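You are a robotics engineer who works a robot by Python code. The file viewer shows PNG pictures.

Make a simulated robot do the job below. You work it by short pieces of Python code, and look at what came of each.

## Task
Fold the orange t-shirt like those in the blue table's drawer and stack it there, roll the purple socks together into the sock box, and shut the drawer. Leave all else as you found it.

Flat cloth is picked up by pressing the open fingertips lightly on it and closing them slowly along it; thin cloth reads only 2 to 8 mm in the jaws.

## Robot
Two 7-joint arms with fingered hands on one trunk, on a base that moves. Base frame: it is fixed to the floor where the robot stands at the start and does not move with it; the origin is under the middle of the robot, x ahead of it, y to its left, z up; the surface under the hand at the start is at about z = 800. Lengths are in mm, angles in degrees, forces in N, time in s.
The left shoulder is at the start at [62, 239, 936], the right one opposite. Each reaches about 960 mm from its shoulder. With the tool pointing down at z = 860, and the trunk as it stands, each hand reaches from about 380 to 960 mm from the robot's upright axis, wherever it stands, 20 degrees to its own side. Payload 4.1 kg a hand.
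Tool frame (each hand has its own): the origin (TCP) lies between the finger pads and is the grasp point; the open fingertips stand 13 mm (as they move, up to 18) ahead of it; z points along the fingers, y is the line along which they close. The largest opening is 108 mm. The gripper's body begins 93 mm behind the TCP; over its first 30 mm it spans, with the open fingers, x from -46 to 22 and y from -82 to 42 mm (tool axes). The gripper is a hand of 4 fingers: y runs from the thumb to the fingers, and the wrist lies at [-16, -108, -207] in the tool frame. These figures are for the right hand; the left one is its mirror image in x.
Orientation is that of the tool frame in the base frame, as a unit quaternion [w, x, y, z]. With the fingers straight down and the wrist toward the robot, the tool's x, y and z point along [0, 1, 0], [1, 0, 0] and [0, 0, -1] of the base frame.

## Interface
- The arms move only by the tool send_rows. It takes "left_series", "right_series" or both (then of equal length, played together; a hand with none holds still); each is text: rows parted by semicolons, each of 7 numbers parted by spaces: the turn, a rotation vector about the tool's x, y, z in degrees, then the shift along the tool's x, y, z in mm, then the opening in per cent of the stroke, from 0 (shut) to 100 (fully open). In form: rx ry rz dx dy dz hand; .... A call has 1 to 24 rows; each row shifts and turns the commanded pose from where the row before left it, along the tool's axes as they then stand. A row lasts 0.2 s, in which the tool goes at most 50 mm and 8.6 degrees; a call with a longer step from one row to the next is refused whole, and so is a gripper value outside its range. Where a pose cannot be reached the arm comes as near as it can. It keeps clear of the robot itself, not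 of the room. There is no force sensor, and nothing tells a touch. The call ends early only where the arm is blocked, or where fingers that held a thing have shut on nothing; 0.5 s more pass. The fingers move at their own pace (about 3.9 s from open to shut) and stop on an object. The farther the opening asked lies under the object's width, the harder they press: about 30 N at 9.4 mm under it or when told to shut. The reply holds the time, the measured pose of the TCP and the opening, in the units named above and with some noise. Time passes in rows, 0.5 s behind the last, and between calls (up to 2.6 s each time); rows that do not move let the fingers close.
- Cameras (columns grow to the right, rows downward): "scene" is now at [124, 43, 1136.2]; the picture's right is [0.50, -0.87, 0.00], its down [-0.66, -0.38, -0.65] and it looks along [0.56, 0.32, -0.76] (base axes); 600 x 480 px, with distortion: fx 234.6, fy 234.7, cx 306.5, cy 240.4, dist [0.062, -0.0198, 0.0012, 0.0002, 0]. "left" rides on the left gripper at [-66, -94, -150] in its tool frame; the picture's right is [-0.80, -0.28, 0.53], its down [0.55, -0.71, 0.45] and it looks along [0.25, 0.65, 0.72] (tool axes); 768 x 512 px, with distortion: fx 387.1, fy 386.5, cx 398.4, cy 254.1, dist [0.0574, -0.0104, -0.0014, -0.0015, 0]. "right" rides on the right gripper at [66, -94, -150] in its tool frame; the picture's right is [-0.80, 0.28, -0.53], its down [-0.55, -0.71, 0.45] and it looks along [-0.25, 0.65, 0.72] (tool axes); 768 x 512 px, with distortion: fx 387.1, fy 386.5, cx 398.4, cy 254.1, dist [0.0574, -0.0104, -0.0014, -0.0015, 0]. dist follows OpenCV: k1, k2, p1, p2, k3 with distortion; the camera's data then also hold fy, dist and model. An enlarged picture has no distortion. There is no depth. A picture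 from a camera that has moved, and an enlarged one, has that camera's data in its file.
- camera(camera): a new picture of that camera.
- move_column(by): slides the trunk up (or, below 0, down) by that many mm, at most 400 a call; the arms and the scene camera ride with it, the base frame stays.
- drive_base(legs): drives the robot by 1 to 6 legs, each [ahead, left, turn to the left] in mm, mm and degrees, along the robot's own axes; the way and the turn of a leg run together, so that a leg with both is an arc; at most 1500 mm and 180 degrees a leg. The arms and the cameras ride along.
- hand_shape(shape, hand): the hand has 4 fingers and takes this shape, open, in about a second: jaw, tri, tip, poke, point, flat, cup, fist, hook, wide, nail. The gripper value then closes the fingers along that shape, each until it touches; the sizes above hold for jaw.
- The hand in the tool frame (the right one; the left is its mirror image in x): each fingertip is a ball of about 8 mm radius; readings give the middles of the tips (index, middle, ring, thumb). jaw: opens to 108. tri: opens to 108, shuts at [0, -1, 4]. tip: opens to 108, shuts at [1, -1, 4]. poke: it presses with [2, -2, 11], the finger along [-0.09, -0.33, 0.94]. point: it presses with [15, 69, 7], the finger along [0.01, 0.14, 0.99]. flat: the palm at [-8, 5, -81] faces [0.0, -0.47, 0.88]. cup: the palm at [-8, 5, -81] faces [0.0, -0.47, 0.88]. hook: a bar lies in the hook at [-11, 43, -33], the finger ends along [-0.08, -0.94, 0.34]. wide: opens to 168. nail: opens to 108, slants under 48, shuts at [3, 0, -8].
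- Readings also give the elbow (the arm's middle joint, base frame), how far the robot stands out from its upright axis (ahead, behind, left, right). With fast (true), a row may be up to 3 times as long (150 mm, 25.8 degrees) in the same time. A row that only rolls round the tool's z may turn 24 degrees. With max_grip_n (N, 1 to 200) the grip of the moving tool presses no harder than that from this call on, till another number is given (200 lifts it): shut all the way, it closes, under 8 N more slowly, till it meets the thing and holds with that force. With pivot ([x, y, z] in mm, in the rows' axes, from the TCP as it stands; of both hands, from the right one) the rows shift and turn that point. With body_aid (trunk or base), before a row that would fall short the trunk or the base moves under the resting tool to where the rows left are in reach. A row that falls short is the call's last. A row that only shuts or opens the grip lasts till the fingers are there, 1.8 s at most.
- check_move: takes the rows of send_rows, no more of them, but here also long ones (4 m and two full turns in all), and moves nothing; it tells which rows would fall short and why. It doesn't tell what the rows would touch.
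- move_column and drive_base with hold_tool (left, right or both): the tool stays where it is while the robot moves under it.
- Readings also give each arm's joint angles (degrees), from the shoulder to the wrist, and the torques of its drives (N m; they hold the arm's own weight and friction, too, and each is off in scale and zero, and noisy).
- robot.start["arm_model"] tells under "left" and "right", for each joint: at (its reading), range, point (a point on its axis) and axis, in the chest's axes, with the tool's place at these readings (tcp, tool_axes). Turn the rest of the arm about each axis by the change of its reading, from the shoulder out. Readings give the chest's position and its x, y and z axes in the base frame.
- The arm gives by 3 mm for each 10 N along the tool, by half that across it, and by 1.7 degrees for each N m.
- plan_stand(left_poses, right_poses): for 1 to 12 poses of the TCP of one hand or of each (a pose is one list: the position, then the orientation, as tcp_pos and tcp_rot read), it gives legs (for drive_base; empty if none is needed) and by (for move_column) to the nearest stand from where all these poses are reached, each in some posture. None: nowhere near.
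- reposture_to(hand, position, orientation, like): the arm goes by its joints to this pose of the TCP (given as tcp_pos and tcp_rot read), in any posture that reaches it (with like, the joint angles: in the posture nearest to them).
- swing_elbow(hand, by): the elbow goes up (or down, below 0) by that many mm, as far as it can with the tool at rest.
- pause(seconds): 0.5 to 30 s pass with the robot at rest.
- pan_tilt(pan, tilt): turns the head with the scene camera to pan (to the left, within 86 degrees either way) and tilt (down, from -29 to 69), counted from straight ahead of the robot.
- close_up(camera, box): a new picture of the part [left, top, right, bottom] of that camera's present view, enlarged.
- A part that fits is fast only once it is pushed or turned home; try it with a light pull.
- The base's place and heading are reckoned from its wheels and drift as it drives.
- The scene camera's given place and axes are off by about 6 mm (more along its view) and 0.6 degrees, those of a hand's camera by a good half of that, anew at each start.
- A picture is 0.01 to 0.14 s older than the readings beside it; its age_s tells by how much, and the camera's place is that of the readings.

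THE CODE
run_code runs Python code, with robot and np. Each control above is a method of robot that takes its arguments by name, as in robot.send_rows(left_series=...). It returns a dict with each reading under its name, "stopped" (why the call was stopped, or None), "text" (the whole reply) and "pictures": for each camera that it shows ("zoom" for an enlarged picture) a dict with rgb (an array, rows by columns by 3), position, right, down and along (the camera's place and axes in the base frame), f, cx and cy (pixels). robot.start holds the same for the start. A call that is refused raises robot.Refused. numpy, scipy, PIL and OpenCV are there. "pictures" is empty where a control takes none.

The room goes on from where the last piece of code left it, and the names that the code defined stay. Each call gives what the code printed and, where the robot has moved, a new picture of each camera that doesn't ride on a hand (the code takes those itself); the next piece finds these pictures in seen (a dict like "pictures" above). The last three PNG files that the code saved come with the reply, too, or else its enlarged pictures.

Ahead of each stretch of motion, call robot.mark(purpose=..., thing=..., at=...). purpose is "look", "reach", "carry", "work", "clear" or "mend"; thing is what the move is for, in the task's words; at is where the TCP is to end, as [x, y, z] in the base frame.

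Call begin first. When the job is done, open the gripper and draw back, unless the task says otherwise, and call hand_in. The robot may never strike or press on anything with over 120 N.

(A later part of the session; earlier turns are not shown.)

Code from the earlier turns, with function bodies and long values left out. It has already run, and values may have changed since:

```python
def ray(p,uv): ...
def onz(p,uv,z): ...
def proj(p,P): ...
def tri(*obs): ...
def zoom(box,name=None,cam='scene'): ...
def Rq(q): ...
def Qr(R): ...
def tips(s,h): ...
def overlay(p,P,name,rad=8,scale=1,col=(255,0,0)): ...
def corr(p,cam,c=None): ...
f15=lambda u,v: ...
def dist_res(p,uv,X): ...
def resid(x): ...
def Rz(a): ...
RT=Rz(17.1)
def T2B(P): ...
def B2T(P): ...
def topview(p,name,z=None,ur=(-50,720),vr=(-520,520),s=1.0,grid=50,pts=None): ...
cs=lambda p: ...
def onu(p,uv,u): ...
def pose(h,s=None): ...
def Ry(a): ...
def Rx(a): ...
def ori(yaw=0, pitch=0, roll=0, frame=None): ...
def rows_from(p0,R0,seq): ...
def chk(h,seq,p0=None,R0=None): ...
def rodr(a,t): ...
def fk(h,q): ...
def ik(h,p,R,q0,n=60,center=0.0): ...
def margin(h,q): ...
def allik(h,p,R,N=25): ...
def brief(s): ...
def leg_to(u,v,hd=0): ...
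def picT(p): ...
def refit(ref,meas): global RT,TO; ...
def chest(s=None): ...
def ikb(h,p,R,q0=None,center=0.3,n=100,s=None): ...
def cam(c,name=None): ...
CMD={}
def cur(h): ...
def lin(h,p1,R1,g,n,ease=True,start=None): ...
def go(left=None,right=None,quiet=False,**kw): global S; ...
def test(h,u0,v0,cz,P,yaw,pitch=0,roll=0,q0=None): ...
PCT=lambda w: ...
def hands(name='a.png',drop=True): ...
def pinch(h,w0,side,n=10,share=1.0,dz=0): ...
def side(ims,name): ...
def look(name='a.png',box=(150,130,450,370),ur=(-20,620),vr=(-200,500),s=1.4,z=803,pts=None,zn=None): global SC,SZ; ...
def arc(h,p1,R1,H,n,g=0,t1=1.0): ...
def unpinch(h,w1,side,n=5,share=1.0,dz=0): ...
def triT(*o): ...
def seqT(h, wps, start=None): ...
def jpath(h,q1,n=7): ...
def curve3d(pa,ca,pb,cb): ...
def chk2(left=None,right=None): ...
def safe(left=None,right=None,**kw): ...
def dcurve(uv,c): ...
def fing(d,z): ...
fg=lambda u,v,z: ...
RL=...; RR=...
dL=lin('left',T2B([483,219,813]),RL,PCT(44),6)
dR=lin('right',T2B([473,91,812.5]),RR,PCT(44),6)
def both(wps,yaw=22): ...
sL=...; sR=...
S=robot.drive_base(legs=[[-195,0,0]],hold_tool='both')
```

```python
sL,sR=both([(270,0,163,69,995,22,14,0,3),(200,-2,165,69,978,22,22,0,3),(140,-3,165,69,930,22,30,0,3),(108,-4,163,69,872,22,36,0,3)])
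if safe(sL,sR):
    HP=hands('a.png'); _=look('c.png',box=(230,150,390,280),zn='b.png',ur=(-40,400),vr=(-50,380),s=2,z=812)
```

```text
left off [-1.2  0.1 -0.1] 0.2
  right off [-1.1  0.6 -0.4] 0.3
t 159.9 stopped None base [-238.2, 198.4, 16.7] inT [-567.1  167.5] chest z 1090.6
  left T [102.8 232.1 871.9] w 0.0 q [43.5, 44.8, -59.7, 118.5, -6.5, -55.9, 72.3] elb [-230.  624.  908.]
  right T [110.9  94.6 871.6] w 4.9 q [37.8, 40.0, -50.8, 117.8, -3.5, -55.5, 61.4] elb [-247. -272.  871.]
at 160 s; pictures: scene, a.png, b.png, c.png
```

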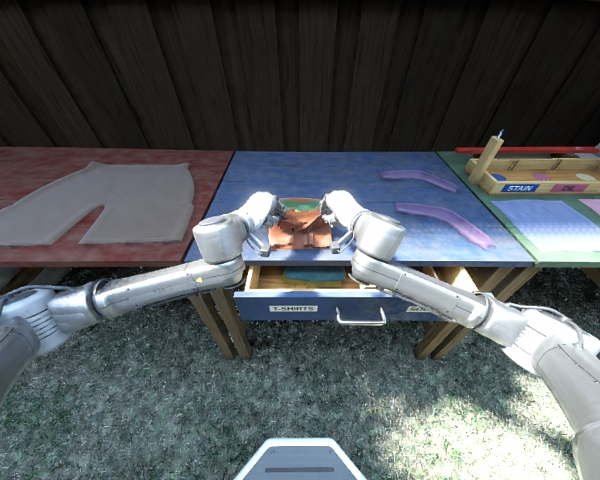

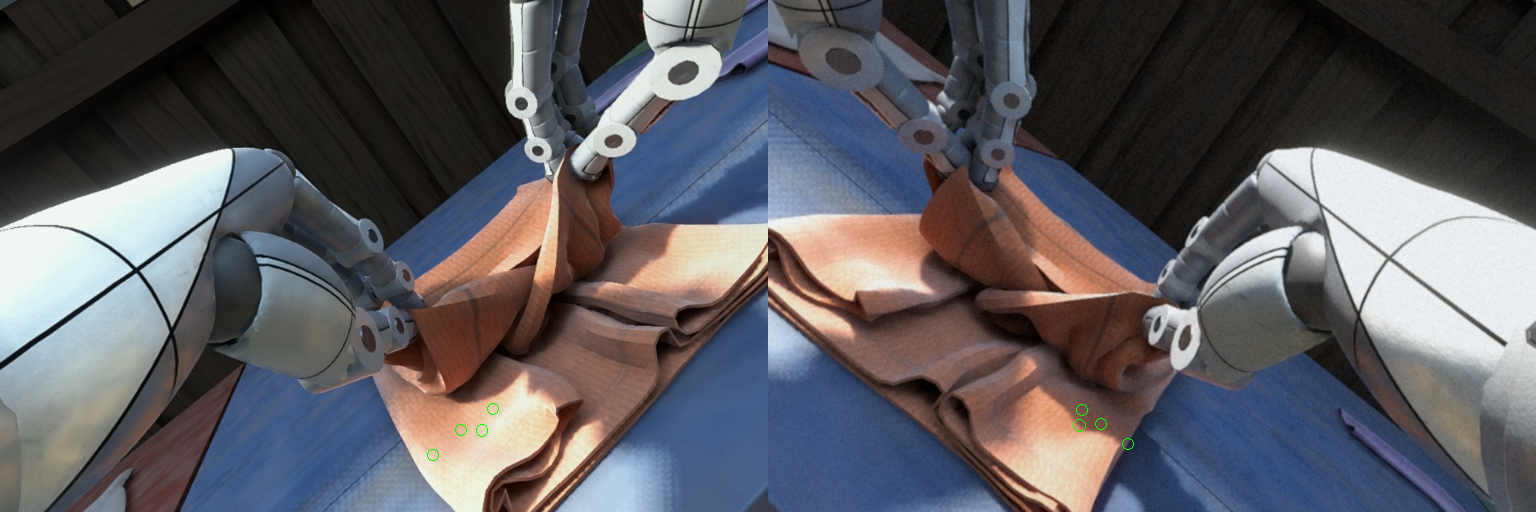

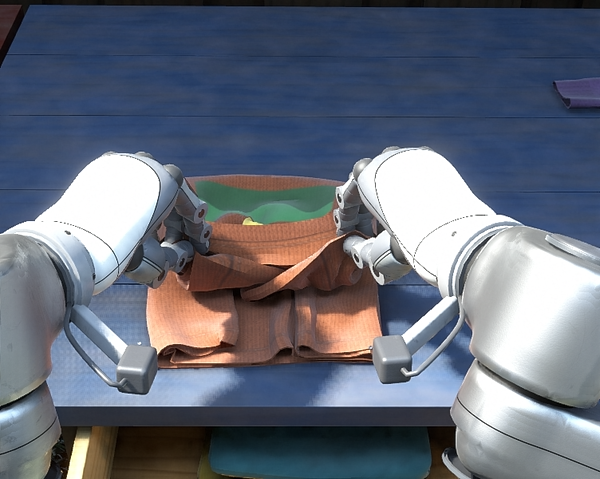

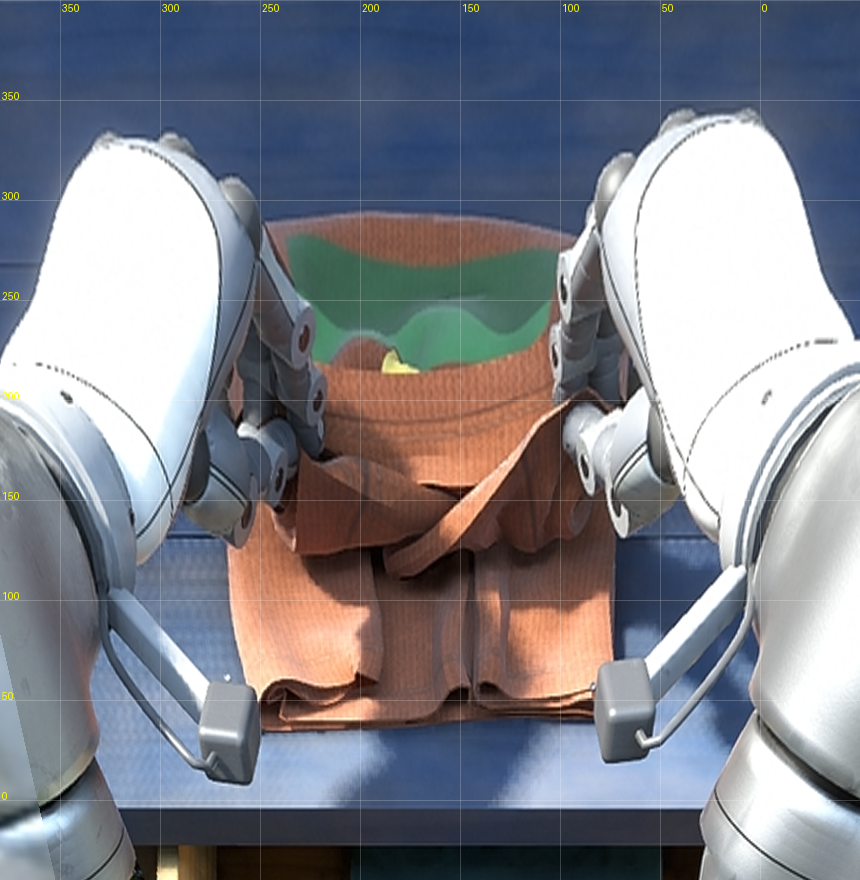

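```python
sL,sR=both([(92,-4,163,70,850,22,38,0,2),(86,-4,163,70,840,22,38,0,1)])
s2L,s2R=both([(86,-4,163,70,840,22,38,0,1)])
safe(sL,sR)
robot.mark(purpose='clear',thing='orange t-shirt, shoulder corners',at=T2B([80,85,900]).round().tolist())
sL,sR=both([(86,-4,163,70,842,22,38,12,1),(84,-4,163,71,846,22,38,24,2),(68,-4,163,77,858,22,36,32,2),(85,-4,163,82,905,22,22,44,3)])
if safe(sL,sR):
    HP=hands('a.png'); _=look('c.png',box=(245,170,365,270),zn='b.png',ur=(-40,400),vr=(-50,380),s=2,z=825)
```

```text
left off [-0.6  0.1 -0.4] 0.2
  right off [-0.4  0.7  0.3] 0.2
t 161.2 stopped None base [-238.2, 198.4, 16.7] inT [-567.1  167.5] chest z 1090.1
  left T [ 81.4 233.1 839.6] w 0.0 q [37.7, 43.8, -60.4, 118.4, -15.6, -53.6, 74.8] elb [-257.  626.  879.]
  right T [ 89.6  93.7 840.3] w 4.9 q [31.4, 38.5, -50.8, 117.8, -11.5, -52.0, 62.6] elb [-279. -271.  840.]
  left off [-0.6  0.5  0. ] 0.2
  right off [-0.   0.4 -0.2] 0.3
t 163.5 stopped None base [-238.2, 198.4, 16.7] inT [-567.1  167.5] chest z 1089.7
  left T [ 80.4 245.5 905. ] w 43.5 q [54.8, 50.7, -60.3, 126.1, 19.6, -67.7, 68.2] elb [-199.  637.  983.]
  right T [ 89.   81.4 904.8] w 42.3 q [48.7, 46.1, -51.2, 124.8, 20.6, -70.5, 59.1] elb [-208. -289.  941.]
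at 164 s; pictures: scene, a.png, b.png, c.png
```

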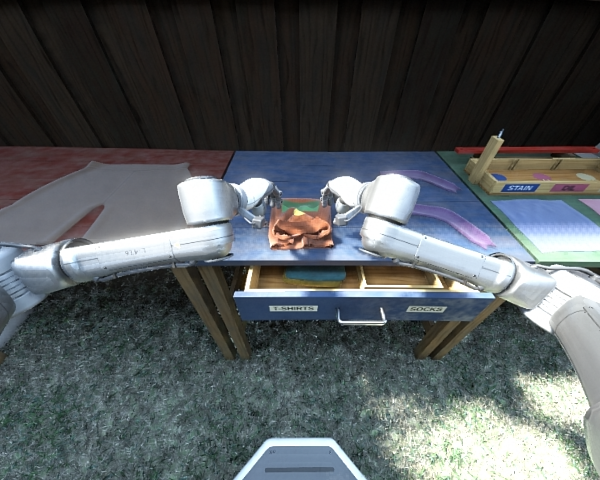

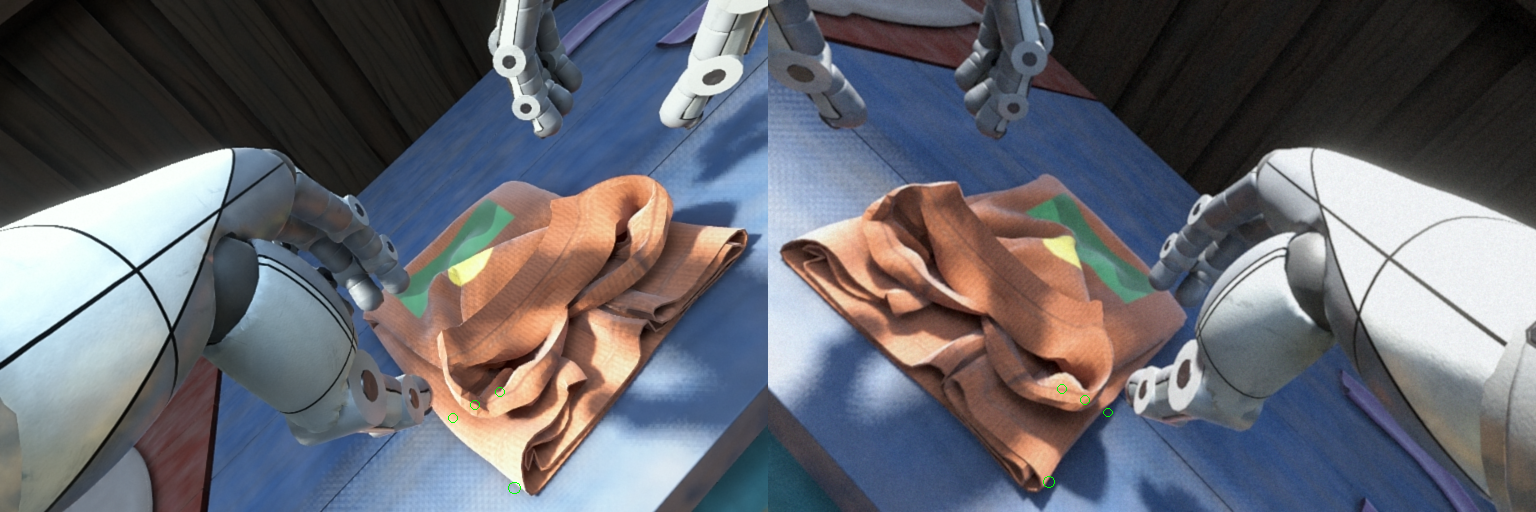

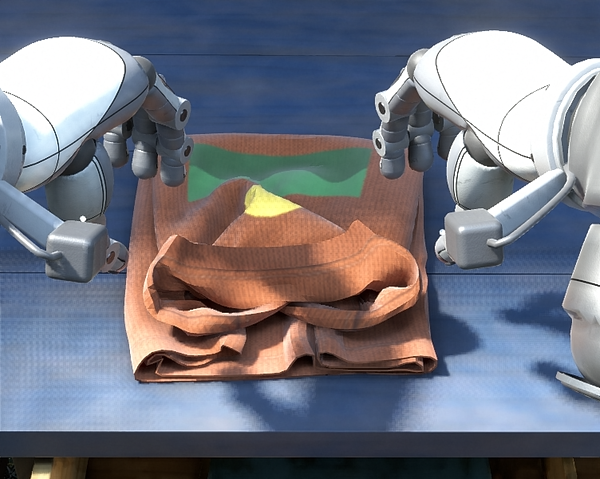

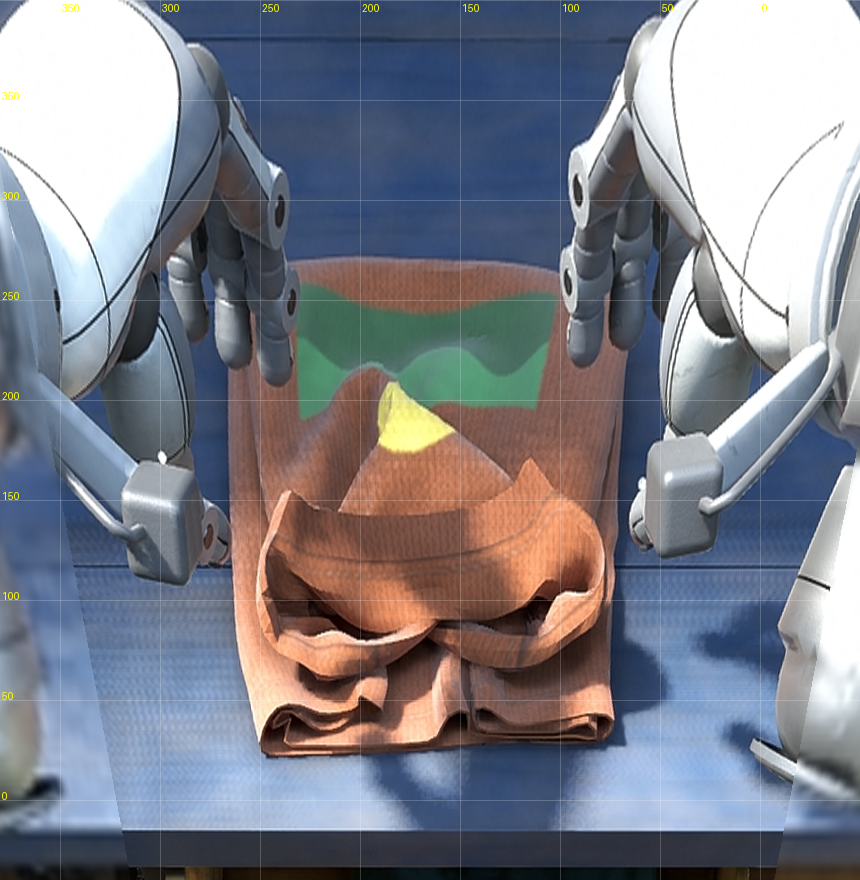

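```python
L_,R_=HP['left'],HP['right']
print('collar L',triT((SZ,(176,235)),(L_,(444,330)),(R_,(191,182))))
print('collar R',triT((SZ,(357,220)),(L_,(552,200)),(R_,(332,300))))
print('collar mid',curve3d(SZ,[(230,246),(270,247),(310,244)],L_,[(444,330),(462,322),(478,290),(510,258),(548,230),(552,200)]))
print('sun',triT((SZ,(256,185)),(L_,(449,268)),(R_,(305,237))))
print('flap L',triT((SZ,(157,308)),(R_,(94,222))), 'cross',triT((SZ,(287,303)),(L_,(568,312)),(R_,(218,316))))
print('hem L',triT((SZ,(137,381)),(L_,(533,494)),(R_,(14,250))),'hem R',triT((SZ,(434,374)),(L_,(747,238)),(R_,(270,492))))
print('print corners',triT((SZ,(190,199)),(L_,(418,316)),(R_,(257,211))),triT((SZ,(361,196)),(L_,(514,215)),(R_,(357,302))))
print('far L',triT((L_,(364,316)),(R_,(279,175))),'far R',triT((L_,(512,181)),(R_,(417,318))))
```

```text
collar L (array([104.5, 227.2, 867.8]), [1.8, 1.1, 0.9])
collar R (array([117.9, 119.4, 868.9]), [1.2, 0.9, 0.4])
collar mid [[ 10.1 189.6 938.8   1. ]
 [379.9 180.8 633.1   7.3]
 [ 86.8 148.3 877.2   2.2]]
sun (array([192.5, 183.1, 839.2]), [1.6, 1.4, 0.4])
flap L (array([ 71.1, 239.2, 834. ]), [2.5, 2.5]) cross (array([ 94.4, 162.4, 819.5]), [0.6, 0.5, 0.3])
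hem L (array([ 47.8, 252.8, 801. ]), [2.0, 1.0, 1.5]) hem R (array([ 56.5,  69.9, 800.9]), [4.1, 2.2, 2.2])
print corners (array([191. , 228.7, 827.3]), [0.9, 2.2, 1.3]) (array([185.4, 113.6, 835.5]), [2.0, 2.1, 0.9])
far L (array([258.5, 265.4, 828.2]), [0.4, 0.4]) far R (array([248.1,  68.3, 826.8]), [0.3, 0.3])
at 164 s; pictures: none, as the robot has not moved
```

```python
robot.mark(purpose='work',thing='orange t-shirt, smoothing the collar',at=T2B([0,97,838]).round().tolist())
# TCP lies 49 mm nearer than the fingertips, 8 mm above their middles
sL,sR=both([(100,-5,168,74,905,22,-2,90,6),(102,-5,168,72,862,22,-4,90,3),(55,-5,167,72,858,22,-4,90,4),(22,-4,165,72,847,22,-4,90,3),(4,-3,165,72,839,22,-4,90,2)])
if safe(sL,sR):
    print(B2T(tips(S,'left')),B2T(tips(S,'right')))
    HP=hands('a.png'); _=look('c.png',box=(245,170,365,270),zn='b.png',ur=(-40,400),vr=(-50,380),s=2,z=825)
```

```text
left off [-0.5  1.   0.2] 0.2
  right off [-0.4  1.2  0.3] 0.3
t 167.8 stopped None base [-238.2, 198.4, 16.7] inT [-567.1  167.5] chest z 1089.7
  left T [  0.5 238.  839.2] w 91.3 q [61.8, 48.8, -66.3, 129.1, 44.6, -80.9, 69.4] elb [-173.  616. 1010.]
  right T [  6.6  94.2 839.3] w 89.3 q [54.3, 43.9, -56.4, 127.6, 42.7, -87.6, 62.2] elb [-183. -268.  959.]
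[[ 45.2 210.3 832.1]
 [ 51.3 226.8 831.6]
 [ 59.8 243.6 834.6]
 [-46.8 262.9 839.8]] [[ 51.6 121.6 831.6]
 [ 58.5 105.7 831.5]
 [ 65.2  88.9 835.7]
 [-39.1  69.7 839.6]]
at 168 s; pictures: scene, a.png, b.png, c.png
```

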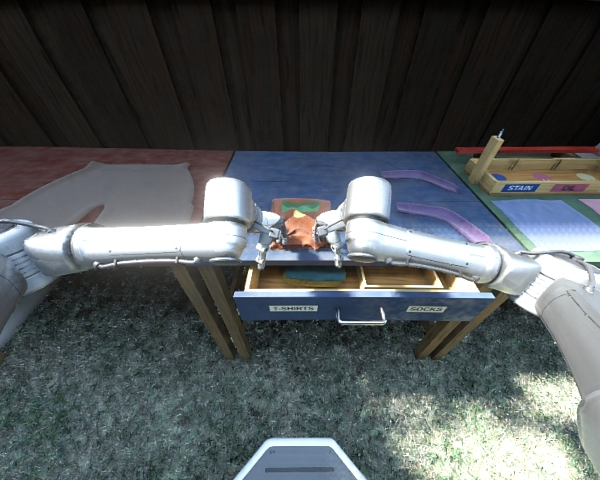

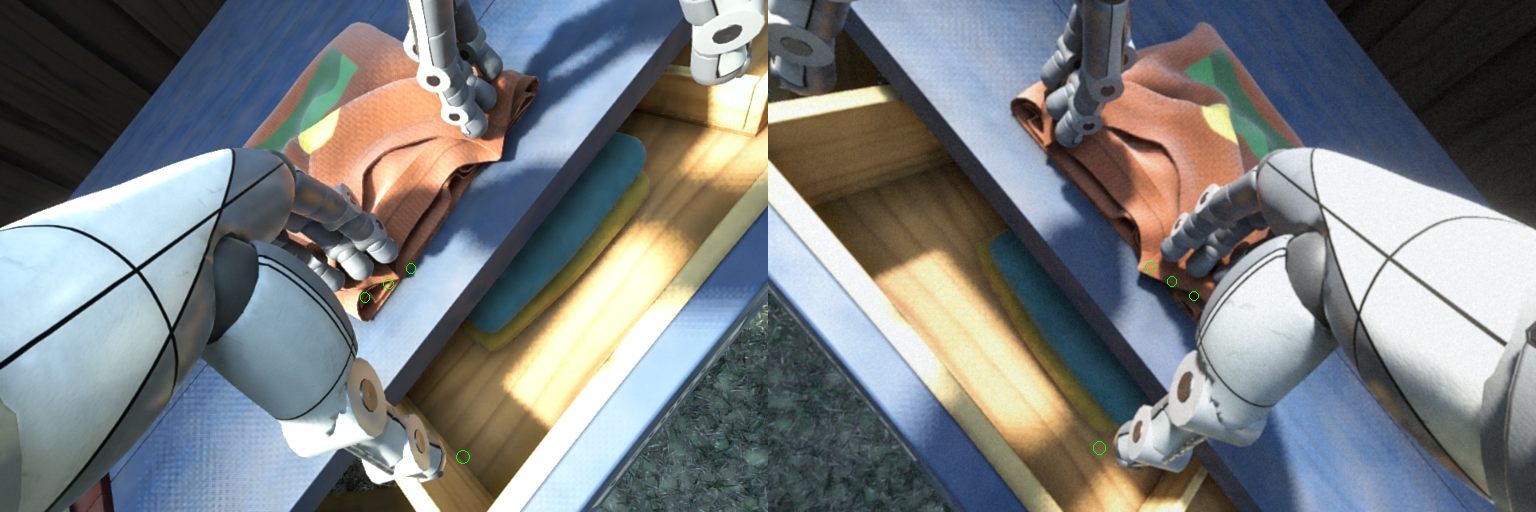

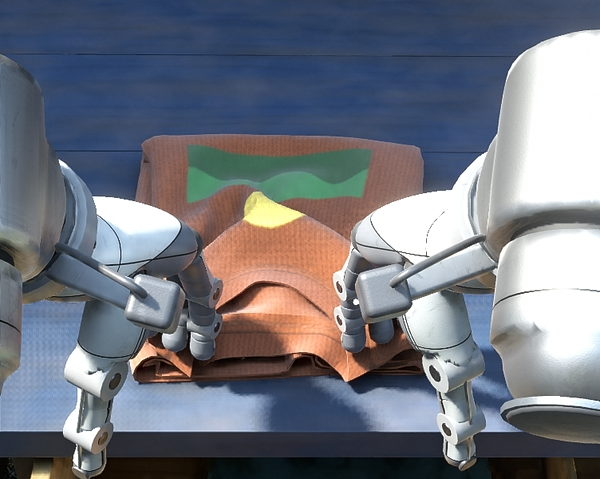

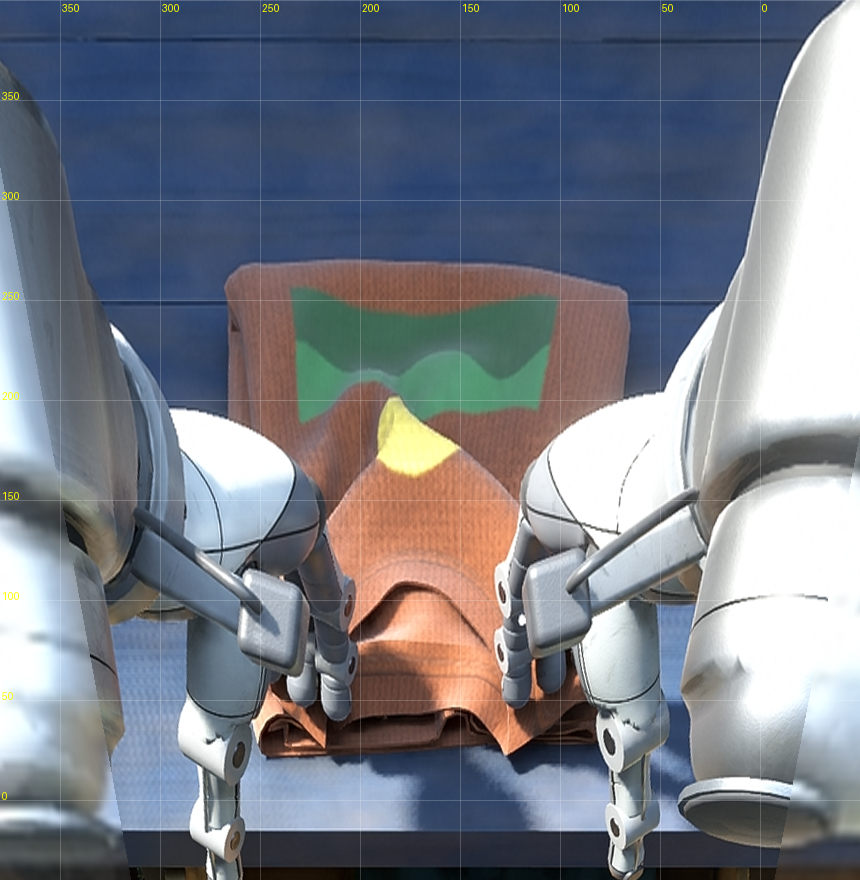

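```python
sL,sR=both([(8,-3,165,80,834,22,-4,90,2),(10,-3,165,92,834,22,-4,90,2),(20,-3,165,105,870,22,-2,80,2),(40,-3,165,125,915,20,2,60,3)])
if safe(sL,sR):
    HP=hands('a.png'); _=look('c.png',box=(245,170,365,290),zn='b.png',ur=(-40,400),vr=(-50,380),s=2,z=825)
q=[60,40,-60,100,70,-70,30]
for P,yw in [((245,167,825),0),((218,54,830),-45),((105,7,830),-90),((-8,45,830),-135),((-70,110,830),-170),((-150,120,790),-180),((-230,120,730),-180)]:
    q,e,J=test('left',-595,167,1090,P,yw,q0=q); print(P,yw,q,round(e),round(margin('left',q)),J[3])
```

```text
left off [-0.8  0.8 -0.3] 0.2
  right off [-0.3  0.8  0.5] 0.3
t 170.0 stopped None base [-238.2, 198.4, 16.7] inT [-567.1  167.5] chest z 1089.5
  left T [ 36.2 290.8 914.7] w 59.2 q [63.9, 57.9, -58.7, 129.8, 50.1, -77.8, 65.1] elb [-196.  657. 1054.]
  right T [ 42.7  40.8 915.5] w 57.7 q [56.9, 52.4, -48.6, 128.3, 48.6, -84.8, 58.9] elb [-194. -309. 1005.]
(245, 167, 825) 0 [ 76.9  18.3 -70.   58.8  46.4 -65.5  62.4] 0 41 [-127.7  400.7 1029.1]
(218, 54, 830) -45 [ 81.6  10.  -66.2  47.   73.2 -51.8   7.6] 0 33 [-129.2  338.1 1046.8]
(105, 7, 830) -90 [ 78.9  11.  -58.5  58.4  91.9 -64.8 -35. ] 0 34 [-129.7  350.6 1034.5]
(-8, 45, 830) -135 [ 78.4  16.3 -61.2  72.1 109.9 -82.6 -67.6] 0 32 [-125.8  385.3 1039.9]
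(-70, 110, 830) -170 [ 83.5  22.4 -71.9  83.1 122.5 -92.1 -93.3] 0 23 [-120.6  413.2 1080.2]
(-150, 120, 790) -180 [ 80.9  24.3 -76.8  99.3 120.  -86.5 -92.2] 0 28 [-123.3  430.5 1063.6]
(-230, 120, 730) -180 [ 75.   23.3 -82.4 111.1 111.4 -77.5 -83.6] 0 33 [-131.6  437.1 1019.9]
at 170 s; pictures: scene, a.png, b.png, c.png
```

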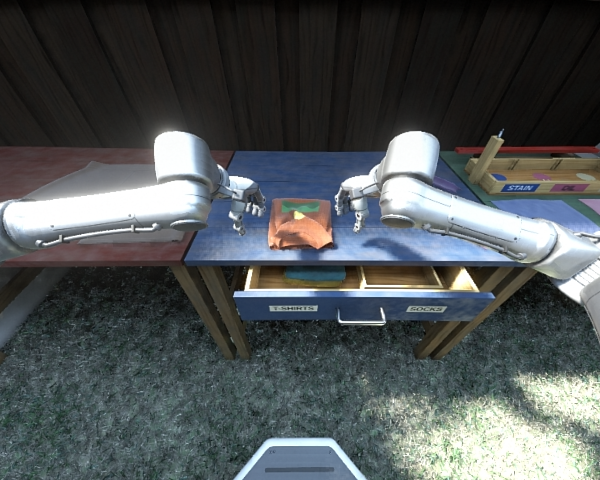

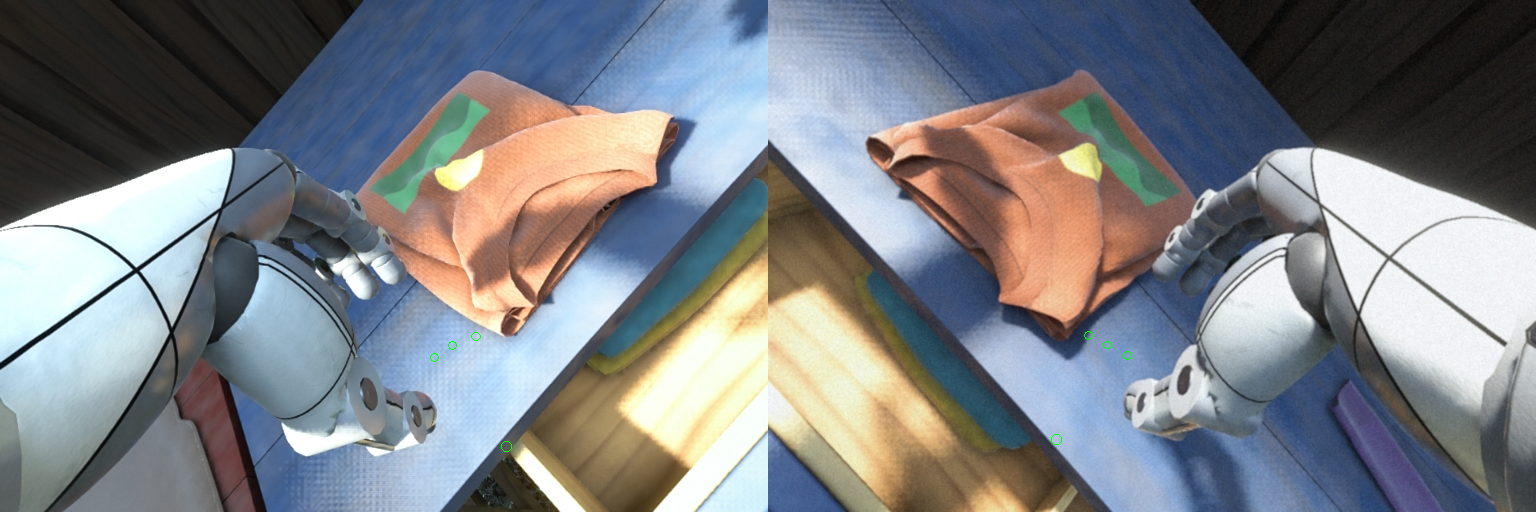

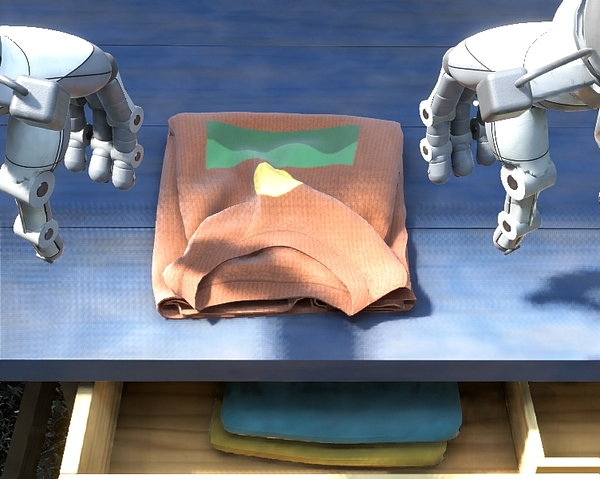

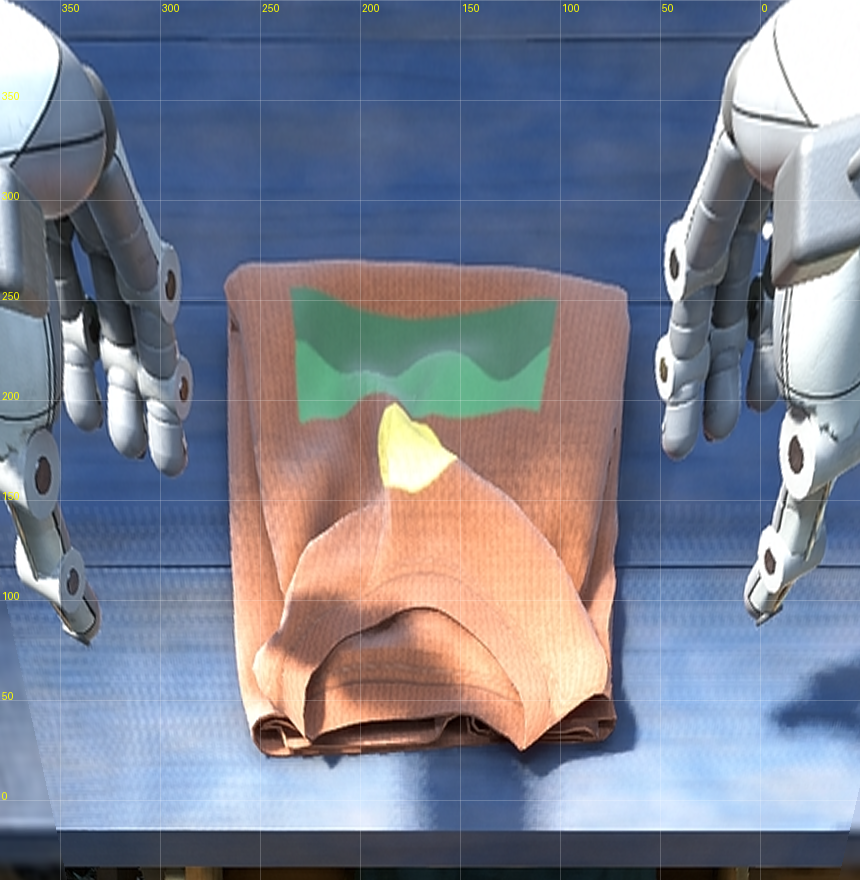

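```python
BAR=np.array([-126,4,715.])
robot.mark(purpose='reach',thing='drawer handle',at=T2B(BAR).round().tolist())
S=robot.drive_base(legs=[leg_to(-835,172)]); CMD.clear(); brief(S)
RH=ori(0,50); zt=RH[:,2]; pre=T2B(BAR)-90*zt
sR=lin('right',pre,RH,PCT(40),9)
print(chk2(right=sR+[(T2B(BAR),RH,25)]+[(T2B(BAR-[d,0,8]),RH,0) for d in (100,200,270)]))
if safe(right=sR):
    Rp=cam('right'); overlay(Rp,T2B([[-126,v,715] for v in (-45,-20,4,30,55)]+[[-90,65,716],[-90,-55,716]]),'a.png',rad=6)
```

```text
t 172.5 stopped None base [-503.7, 126.9, 16.7] inT [-842.   173.8] chest z 1089.6
  left T [-236.   296.3  914.7] w 59.7 q [63.9, 57.8, -58.7, 129.8, 50.1, -77.8, 65.1] elb [-468.  663. 1054.]
  right T [-230.4   46.2  914.9] w 59.4 q [56.9, 52.4, -48.6, 128.4, 48.6, -84.8, 58.9] elb [-469. -303. 1005.]
every row is in reach
  right off [-0.6  0.3  0.5] 0.3
t 174.7 stopped None base [-503.6, 126.9, 16.7] inT [-841.9  173.8] chest z 1089.9
  left T [-236.3  296.3  915. ] w 59.7 q [63.9, 57.8, -58.7, 129.7, 50.1, -77.8, 65.0] elb [-468.  663. 1054.]
  right T [-195.6    4.3  773.4] w 40.6 q [19.6, 39.2, -53.1, 107.6, -50.7, -57.1, 92.7] elb [-624. -280.  805.]
at 175 s; pictures: scene, a.png
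```

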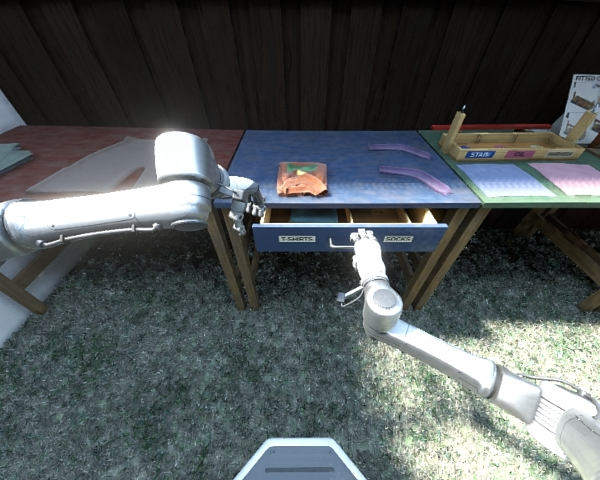

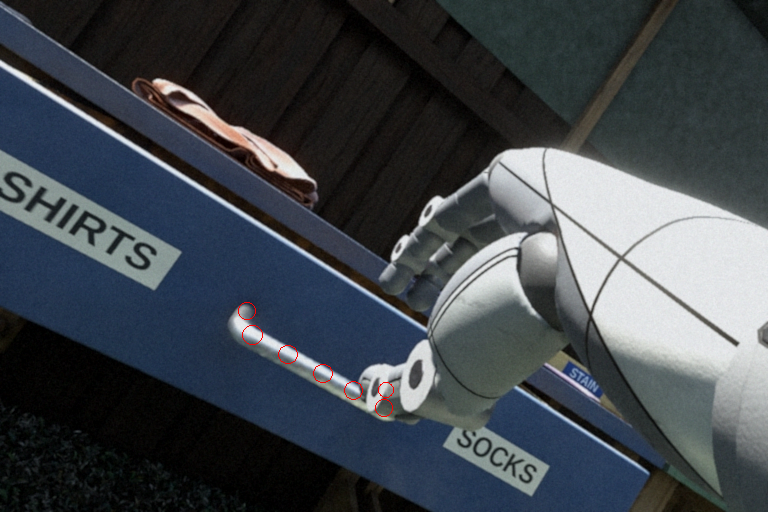

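```python
z1=zoom([200,270,420,440],'a.png',cam='right'); z0=zoom([315,220,375,268],'b.png')
print(B2T(onz(Rp,[(250,338),(285,358),(320,377),(350,394)],715)))
_=look('c.png',box=(200,120,480,240),ur=(-20,700),vr=(-500,500),s=1,z=800)
```

```text
[[-132.7   55.6  715. ]
 [-134.2   31.6  715. ]
 [-133.9    6.5  715. ]
 [-134.6  -16.2  715. ]]
at 175 s; pictures: a.png, b.png, c.png
```

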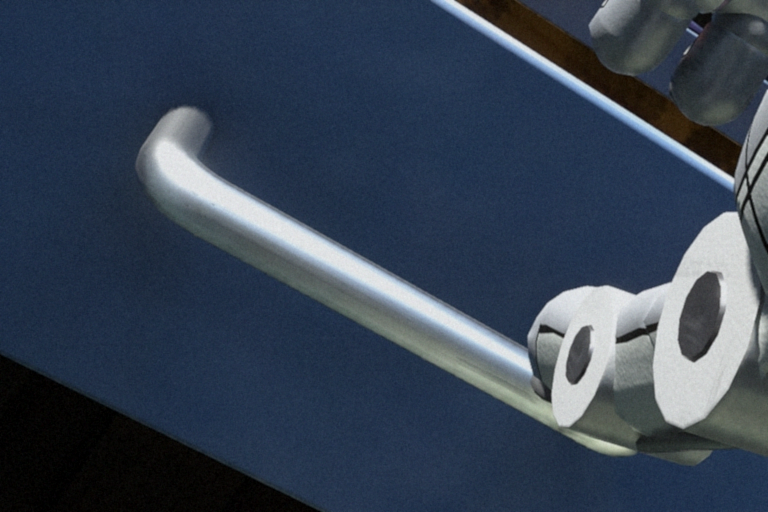

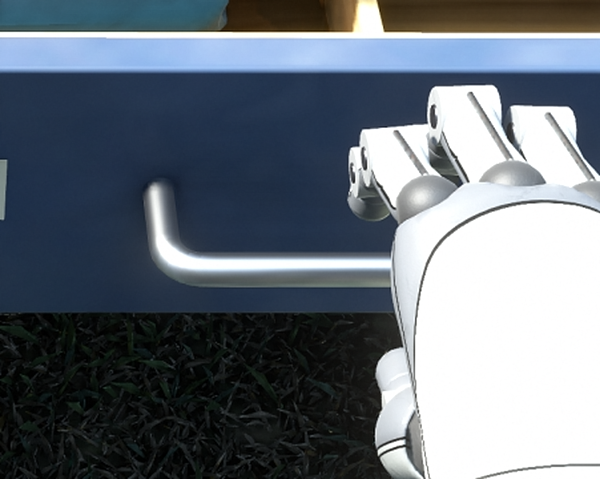

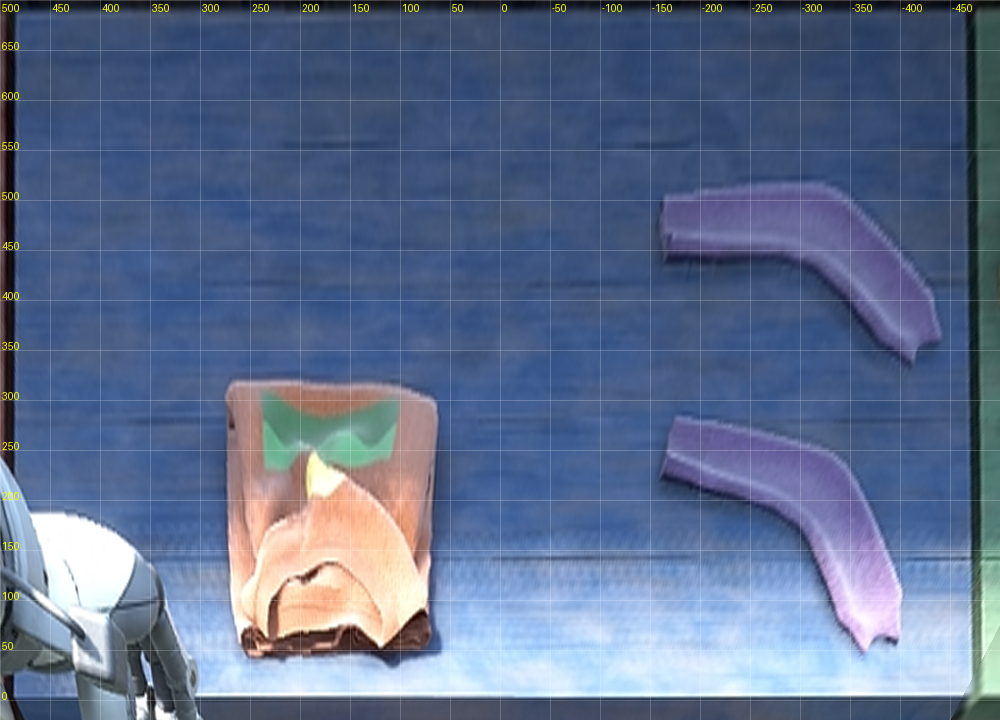

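```python
G=T2B([-131,7,710])
sR=lin('right',G,RH,28,5)+[(T2B([-131,7,708]),RH,10),(T2B([-131,7,706.5]),RH,0),(T2B([-131,7,706.5]),RH,0)]
go(right=sR); print(S['right_fingertips'])
robot.mark(purpose='work',thing='drawer',at=T2B([-385,7,706]).round().tolist())
a=lin('right',T2B([-300,7,706]),RH,0,9); b=lin('right',T2B([-345,7,706]),RH,0,5,ease=False,start=a[-1])
go(right=a+b); print(S['right_fingertips'],S['right_joint torques'])
D1=zoom([220,190,420,320],'b.png')
```

```text
right off [0.9 0.2 0.1] 0.2
t 176.8 stopped None base [-503.6, 126.9, 16.7] inT [-841.9  173.8] chest z 1089.7
  left T [-236.2  296.5  914.9] w 59.7 q [63.9, 57.8, -58.7, 129.7, 50.1, -77.8, 65.0] elb [-468.  663. 1054.]
  right T [-130.1    7.2  706.6] w 7.8 q [23.9, 33.6, -53.1, 86.7, -58.8, -47.8, 106.1] elb [-593. -244.  797.]
[[9.2, 13.1, 5.0], [-8.8, 13.8, 4.5], [-27.6, 17.1, 1.4], [1.4, -10.4, 3.1]]
  right off [ 1.4 -1.3 -3.9] 0.1
t 180.1 stopped None base [-503.6, 126.9, 16.7] inT [-841.9  173.8] chest z 1089.4
  left T [-235.8  295.8  914.8] w 59.7 q [64.0, 57.8, -58.7, 129.7, 50.2, -77.8, 65.0] elb [-468.  663. 1054.]
  right T [-343.6    5.7  702.1] w 1.4 q [2.2, 41.0, -59.1, 113.5, -71.2, -61.4, 101.6] elb [-740. -297.  784.]
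[[9.5, 6.7, 2.7], [-10.3, 4.5, 0.3], [-27.4, 10.5, -1.0], [2.8, -1.5, 0.9]] [12.82, 3.7, 6.07, 13.15, -3.75, -0.64, 0.31]
at 180 s; pictures: scene, b.png
```

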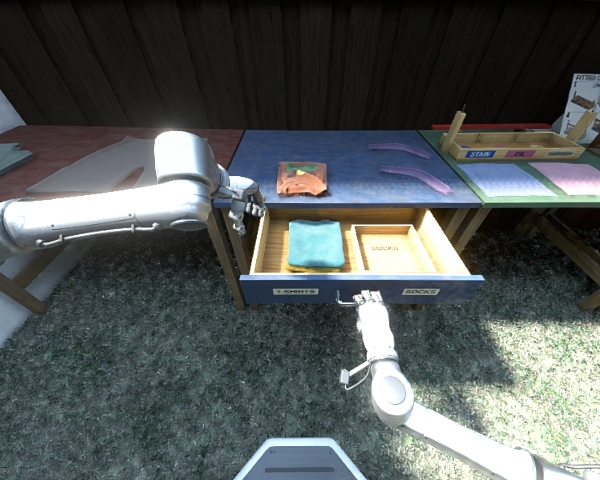

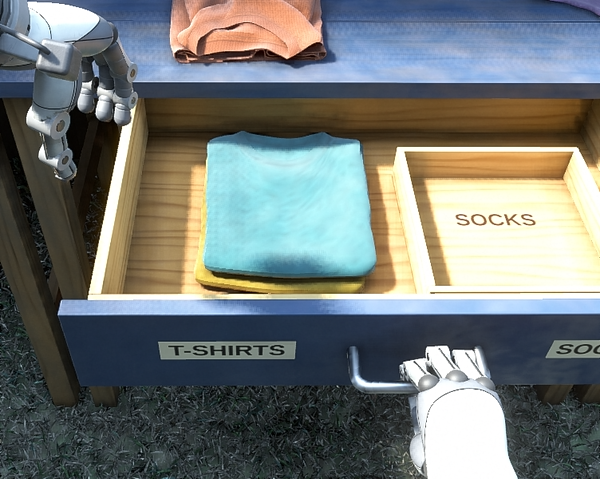

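```python
D2=zoom([275,208,365,280],'a.png'); Lp=cam('left','b.png')
topview([cs(D1),cs(D2)],'c.png',z=700,ur=(-320,140),vr=(-330,340),s=1.5)
```

```text
at 180 s; pictures: a.png, b.png, c.png
```

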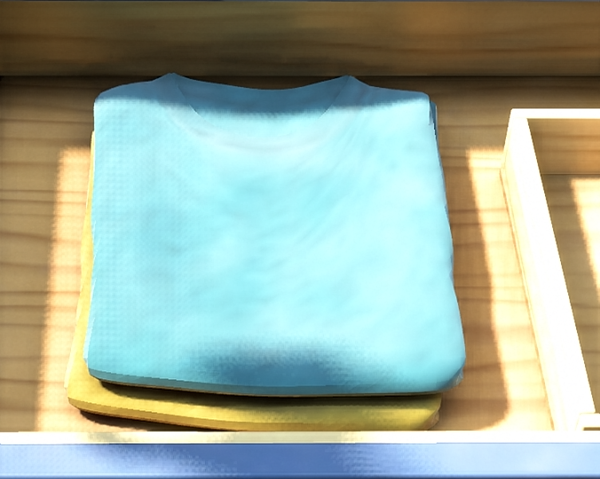

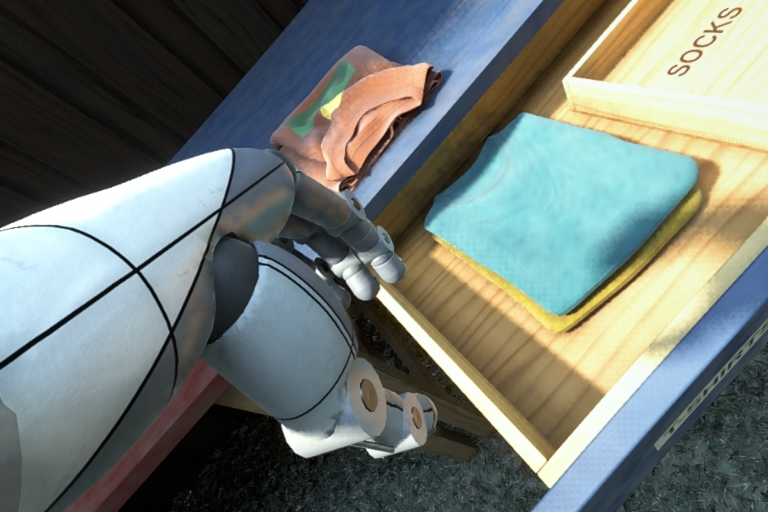

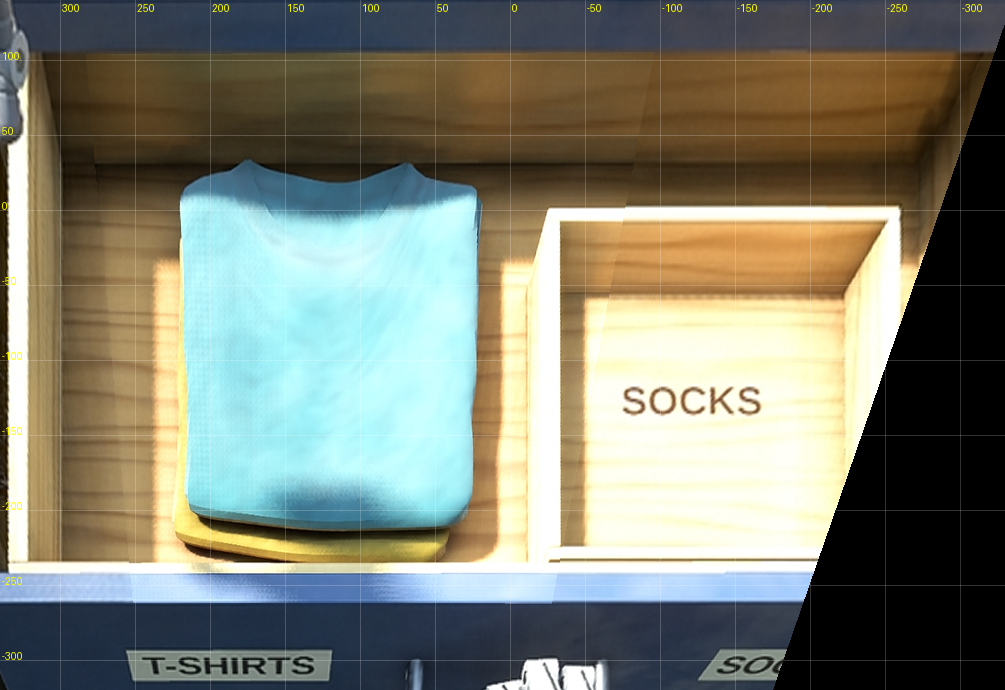

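```python
d2=cs(D2); d1=cs(D1)
for nm,a,b in [('near L',(92,372),(560,314)),('near R',(458,380),(697,165)),('far L',(97,97),(426,228)),('far R',(428,96),(524,113)),('collar L',(172,73),(436,197)),('collar R',(349,76),(489,137)),('box rim FL',(512,110),(563,79)),('box foot',(500,172),(572,109)),('yellow NL',(70,402),(558,332))]:
    print(nm,triT((d2,a),(Lp,b)))
print('front top',triT((d1,(90,294)),(Lp,(537,474))))
```

```text
near L (array([-197. ,  211.2,  699.7]), [1.3, 1.3])
near R (array([-199.3,   28.9,  698. ]), [2.5, 2.5])
far L (array([  6.1, 218.1, 704.8]), [0.4, 0.4])
far R (array([  9.3,  23.1, 704.1]), [1.1, 1.1])
collar L (array([ 38.4, 174.3, 696.9]), [0.9, 0.9])
collar R (array([ 33.9,  67.6, 699.5]), [1.5, 1.5])
box rim FL (array([-22.1, -19.6, 721.9]), [2.1, 2.1])
box foot (array([-21.5, -19.9, 672.8]), [2.0, 2.0])
yellow NL (array([-196.8,  223.3,  675.7]), [1.5, 1.5])
front top (array([-279.5,  316.2,  758.7]), [0.2, 0.2])
at 180 s; pictures: none, as the robot has not moved
```

```python
u=-345
for k in range(3):
    u-=10
    go(right=lin('right',T2B([u,6.5,704]),RH,0,2,ease=False),quiet=True)
    o=(pose('right')[0]-cur('right')[0])@RT; print(u,o,S['right_width'],S['right_joint torques'])
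    if o[0]>3.5 or S['right_width']>5: break
```

```text
-355 [ 1.  -0.6 -2.2] 1.2 [9.1, 4.5, 4.46, 11.17, -2.91, -0.64, 0.26]
-365 [ 1.3 -0.9 -2.1] 0.6 [9.7, 3.25, 4.44, 12.59, -2.94, -0.55, 0.23]
-375 [ 7.1 -0.8 -3.1] 0.9 [3.36, 4.92, -0.87, 13.28, -3.33, -0.27, 0.31]
at 183 s; pictures: scene
```

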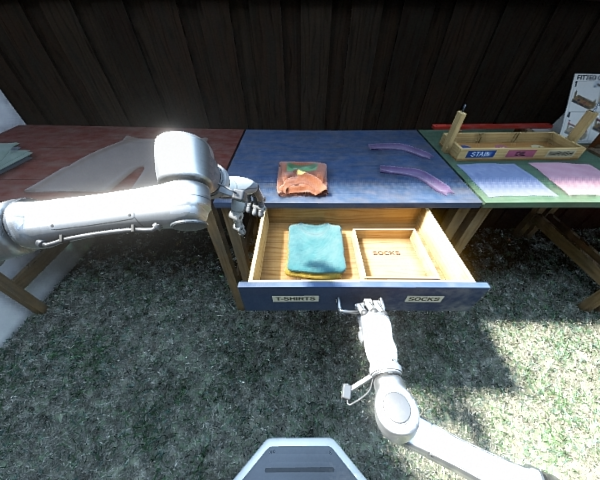

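```python
robot.mark(purpose='clear',thing='drawer handle',at=T2B([-270,-280,930]).round().tolist())
pp=np.array([-367,7,706.])
go(right=[(T2B(pp),RH,0),(T2B(pp),RH,34)],quiet=True)
sR=seqT('right',[(pp-45*(zt@RT),RH,40,3),((-395,-70,835),ori(0,40),44,4),((-270,-280,930),ori(10,12),44,7)])
if safe(right=sR):
    robot.mark(purpose='reach',thing='folded orange t-shirt',at=T2B([240,167,820]).round().tolist())
    S=robot.drive_base(legs=[leg_to(-590,160)]); CMD.clear(); brief(S)
    _=look('c.png',box=(200,150,480,390),zn='b.png',ur=(-380,560),vr=(-480,400),s=1.1,z=800)
```

```text
NOT MOVED: right hand would fall short: row 7, 8, 9, 10, 11, 12, 13, 14 (row 7: joint 4 at its end (1 is at the shoulder); short by 15.0 mm and 1.0 degrees; another posture of the arm reaches the last pose; with body_aid the robot looks for a place from which the rows are in reach)
at 185 s; pictures: scene
```

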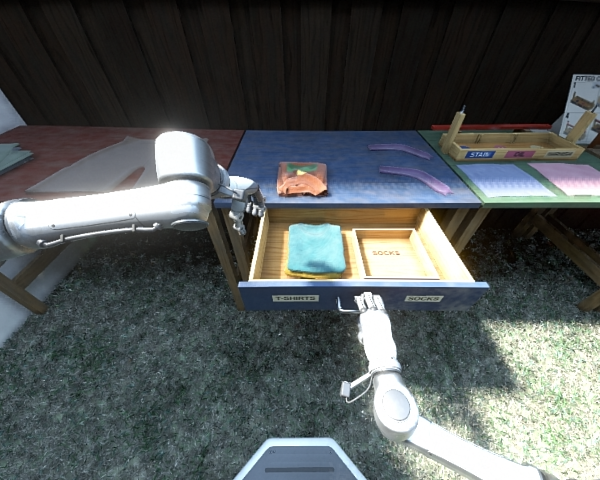

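```python
sR=seqT('right',[(pp-38*(zt@RT),RH,40,3),((-378,-5,795),ori(0,48),44,2),((-310,-50,845),ori(0,40),44,3),((-200,-250,915),ori(10,12),44,7)])
if safe(right=sR):
    robot.mark(purpose='reach',thing='folded orange t-shirt',at=T2B([240,167,820]).round().tolist())
    S=robot.drive_base(legs=[leg_to(-590,160)]); CMD.clear(); brief(S)
    _=look('c.png',box=(200,150,480,390),zn='b.png',ur=(-380,560),vr=(-480,400),s=1.1,z=800)
```

```text
right off [ 0.2  1.  -0.1] 0.1
t 188.7 stopped None base [-503.6, 126.9, 16.7] inT [-841.9  173.8] chest z 1089.4
  left T [-236.3  295.4  915.1] w 59.7 q [64.0, 57.8, -58.7, 129.7, 50.2, -77.8, 65.0] elb [-468.  663. 1054.]
  right T [-199.8 -249.   914.9] w 44.1 q [37.0, 89.7, -43.1, 119.2, 54.5, -41.7, 47.3] elb [-658. -436. 1110.]
t 190.9 stopped None base [-256.9, 182.1, 16.2] inT [-589.7  157.1] chest z 1089.5
  left T [ 14.2 276.9 916.9] w 59.7 q [64.0, 57.9, -58.6, 129.9, 50.2, -77.9, 65.1] elb [-214.  646. 1054.]
  right T [  48.4 -267.7  916.8] w 44.1 q [36.9, 89.9, -43.0, 119.4, 54.5, -41.7, 47.5] elb [-410. -453. 1111.]
at 191 s; pictures: scene, b.png, c.png
```

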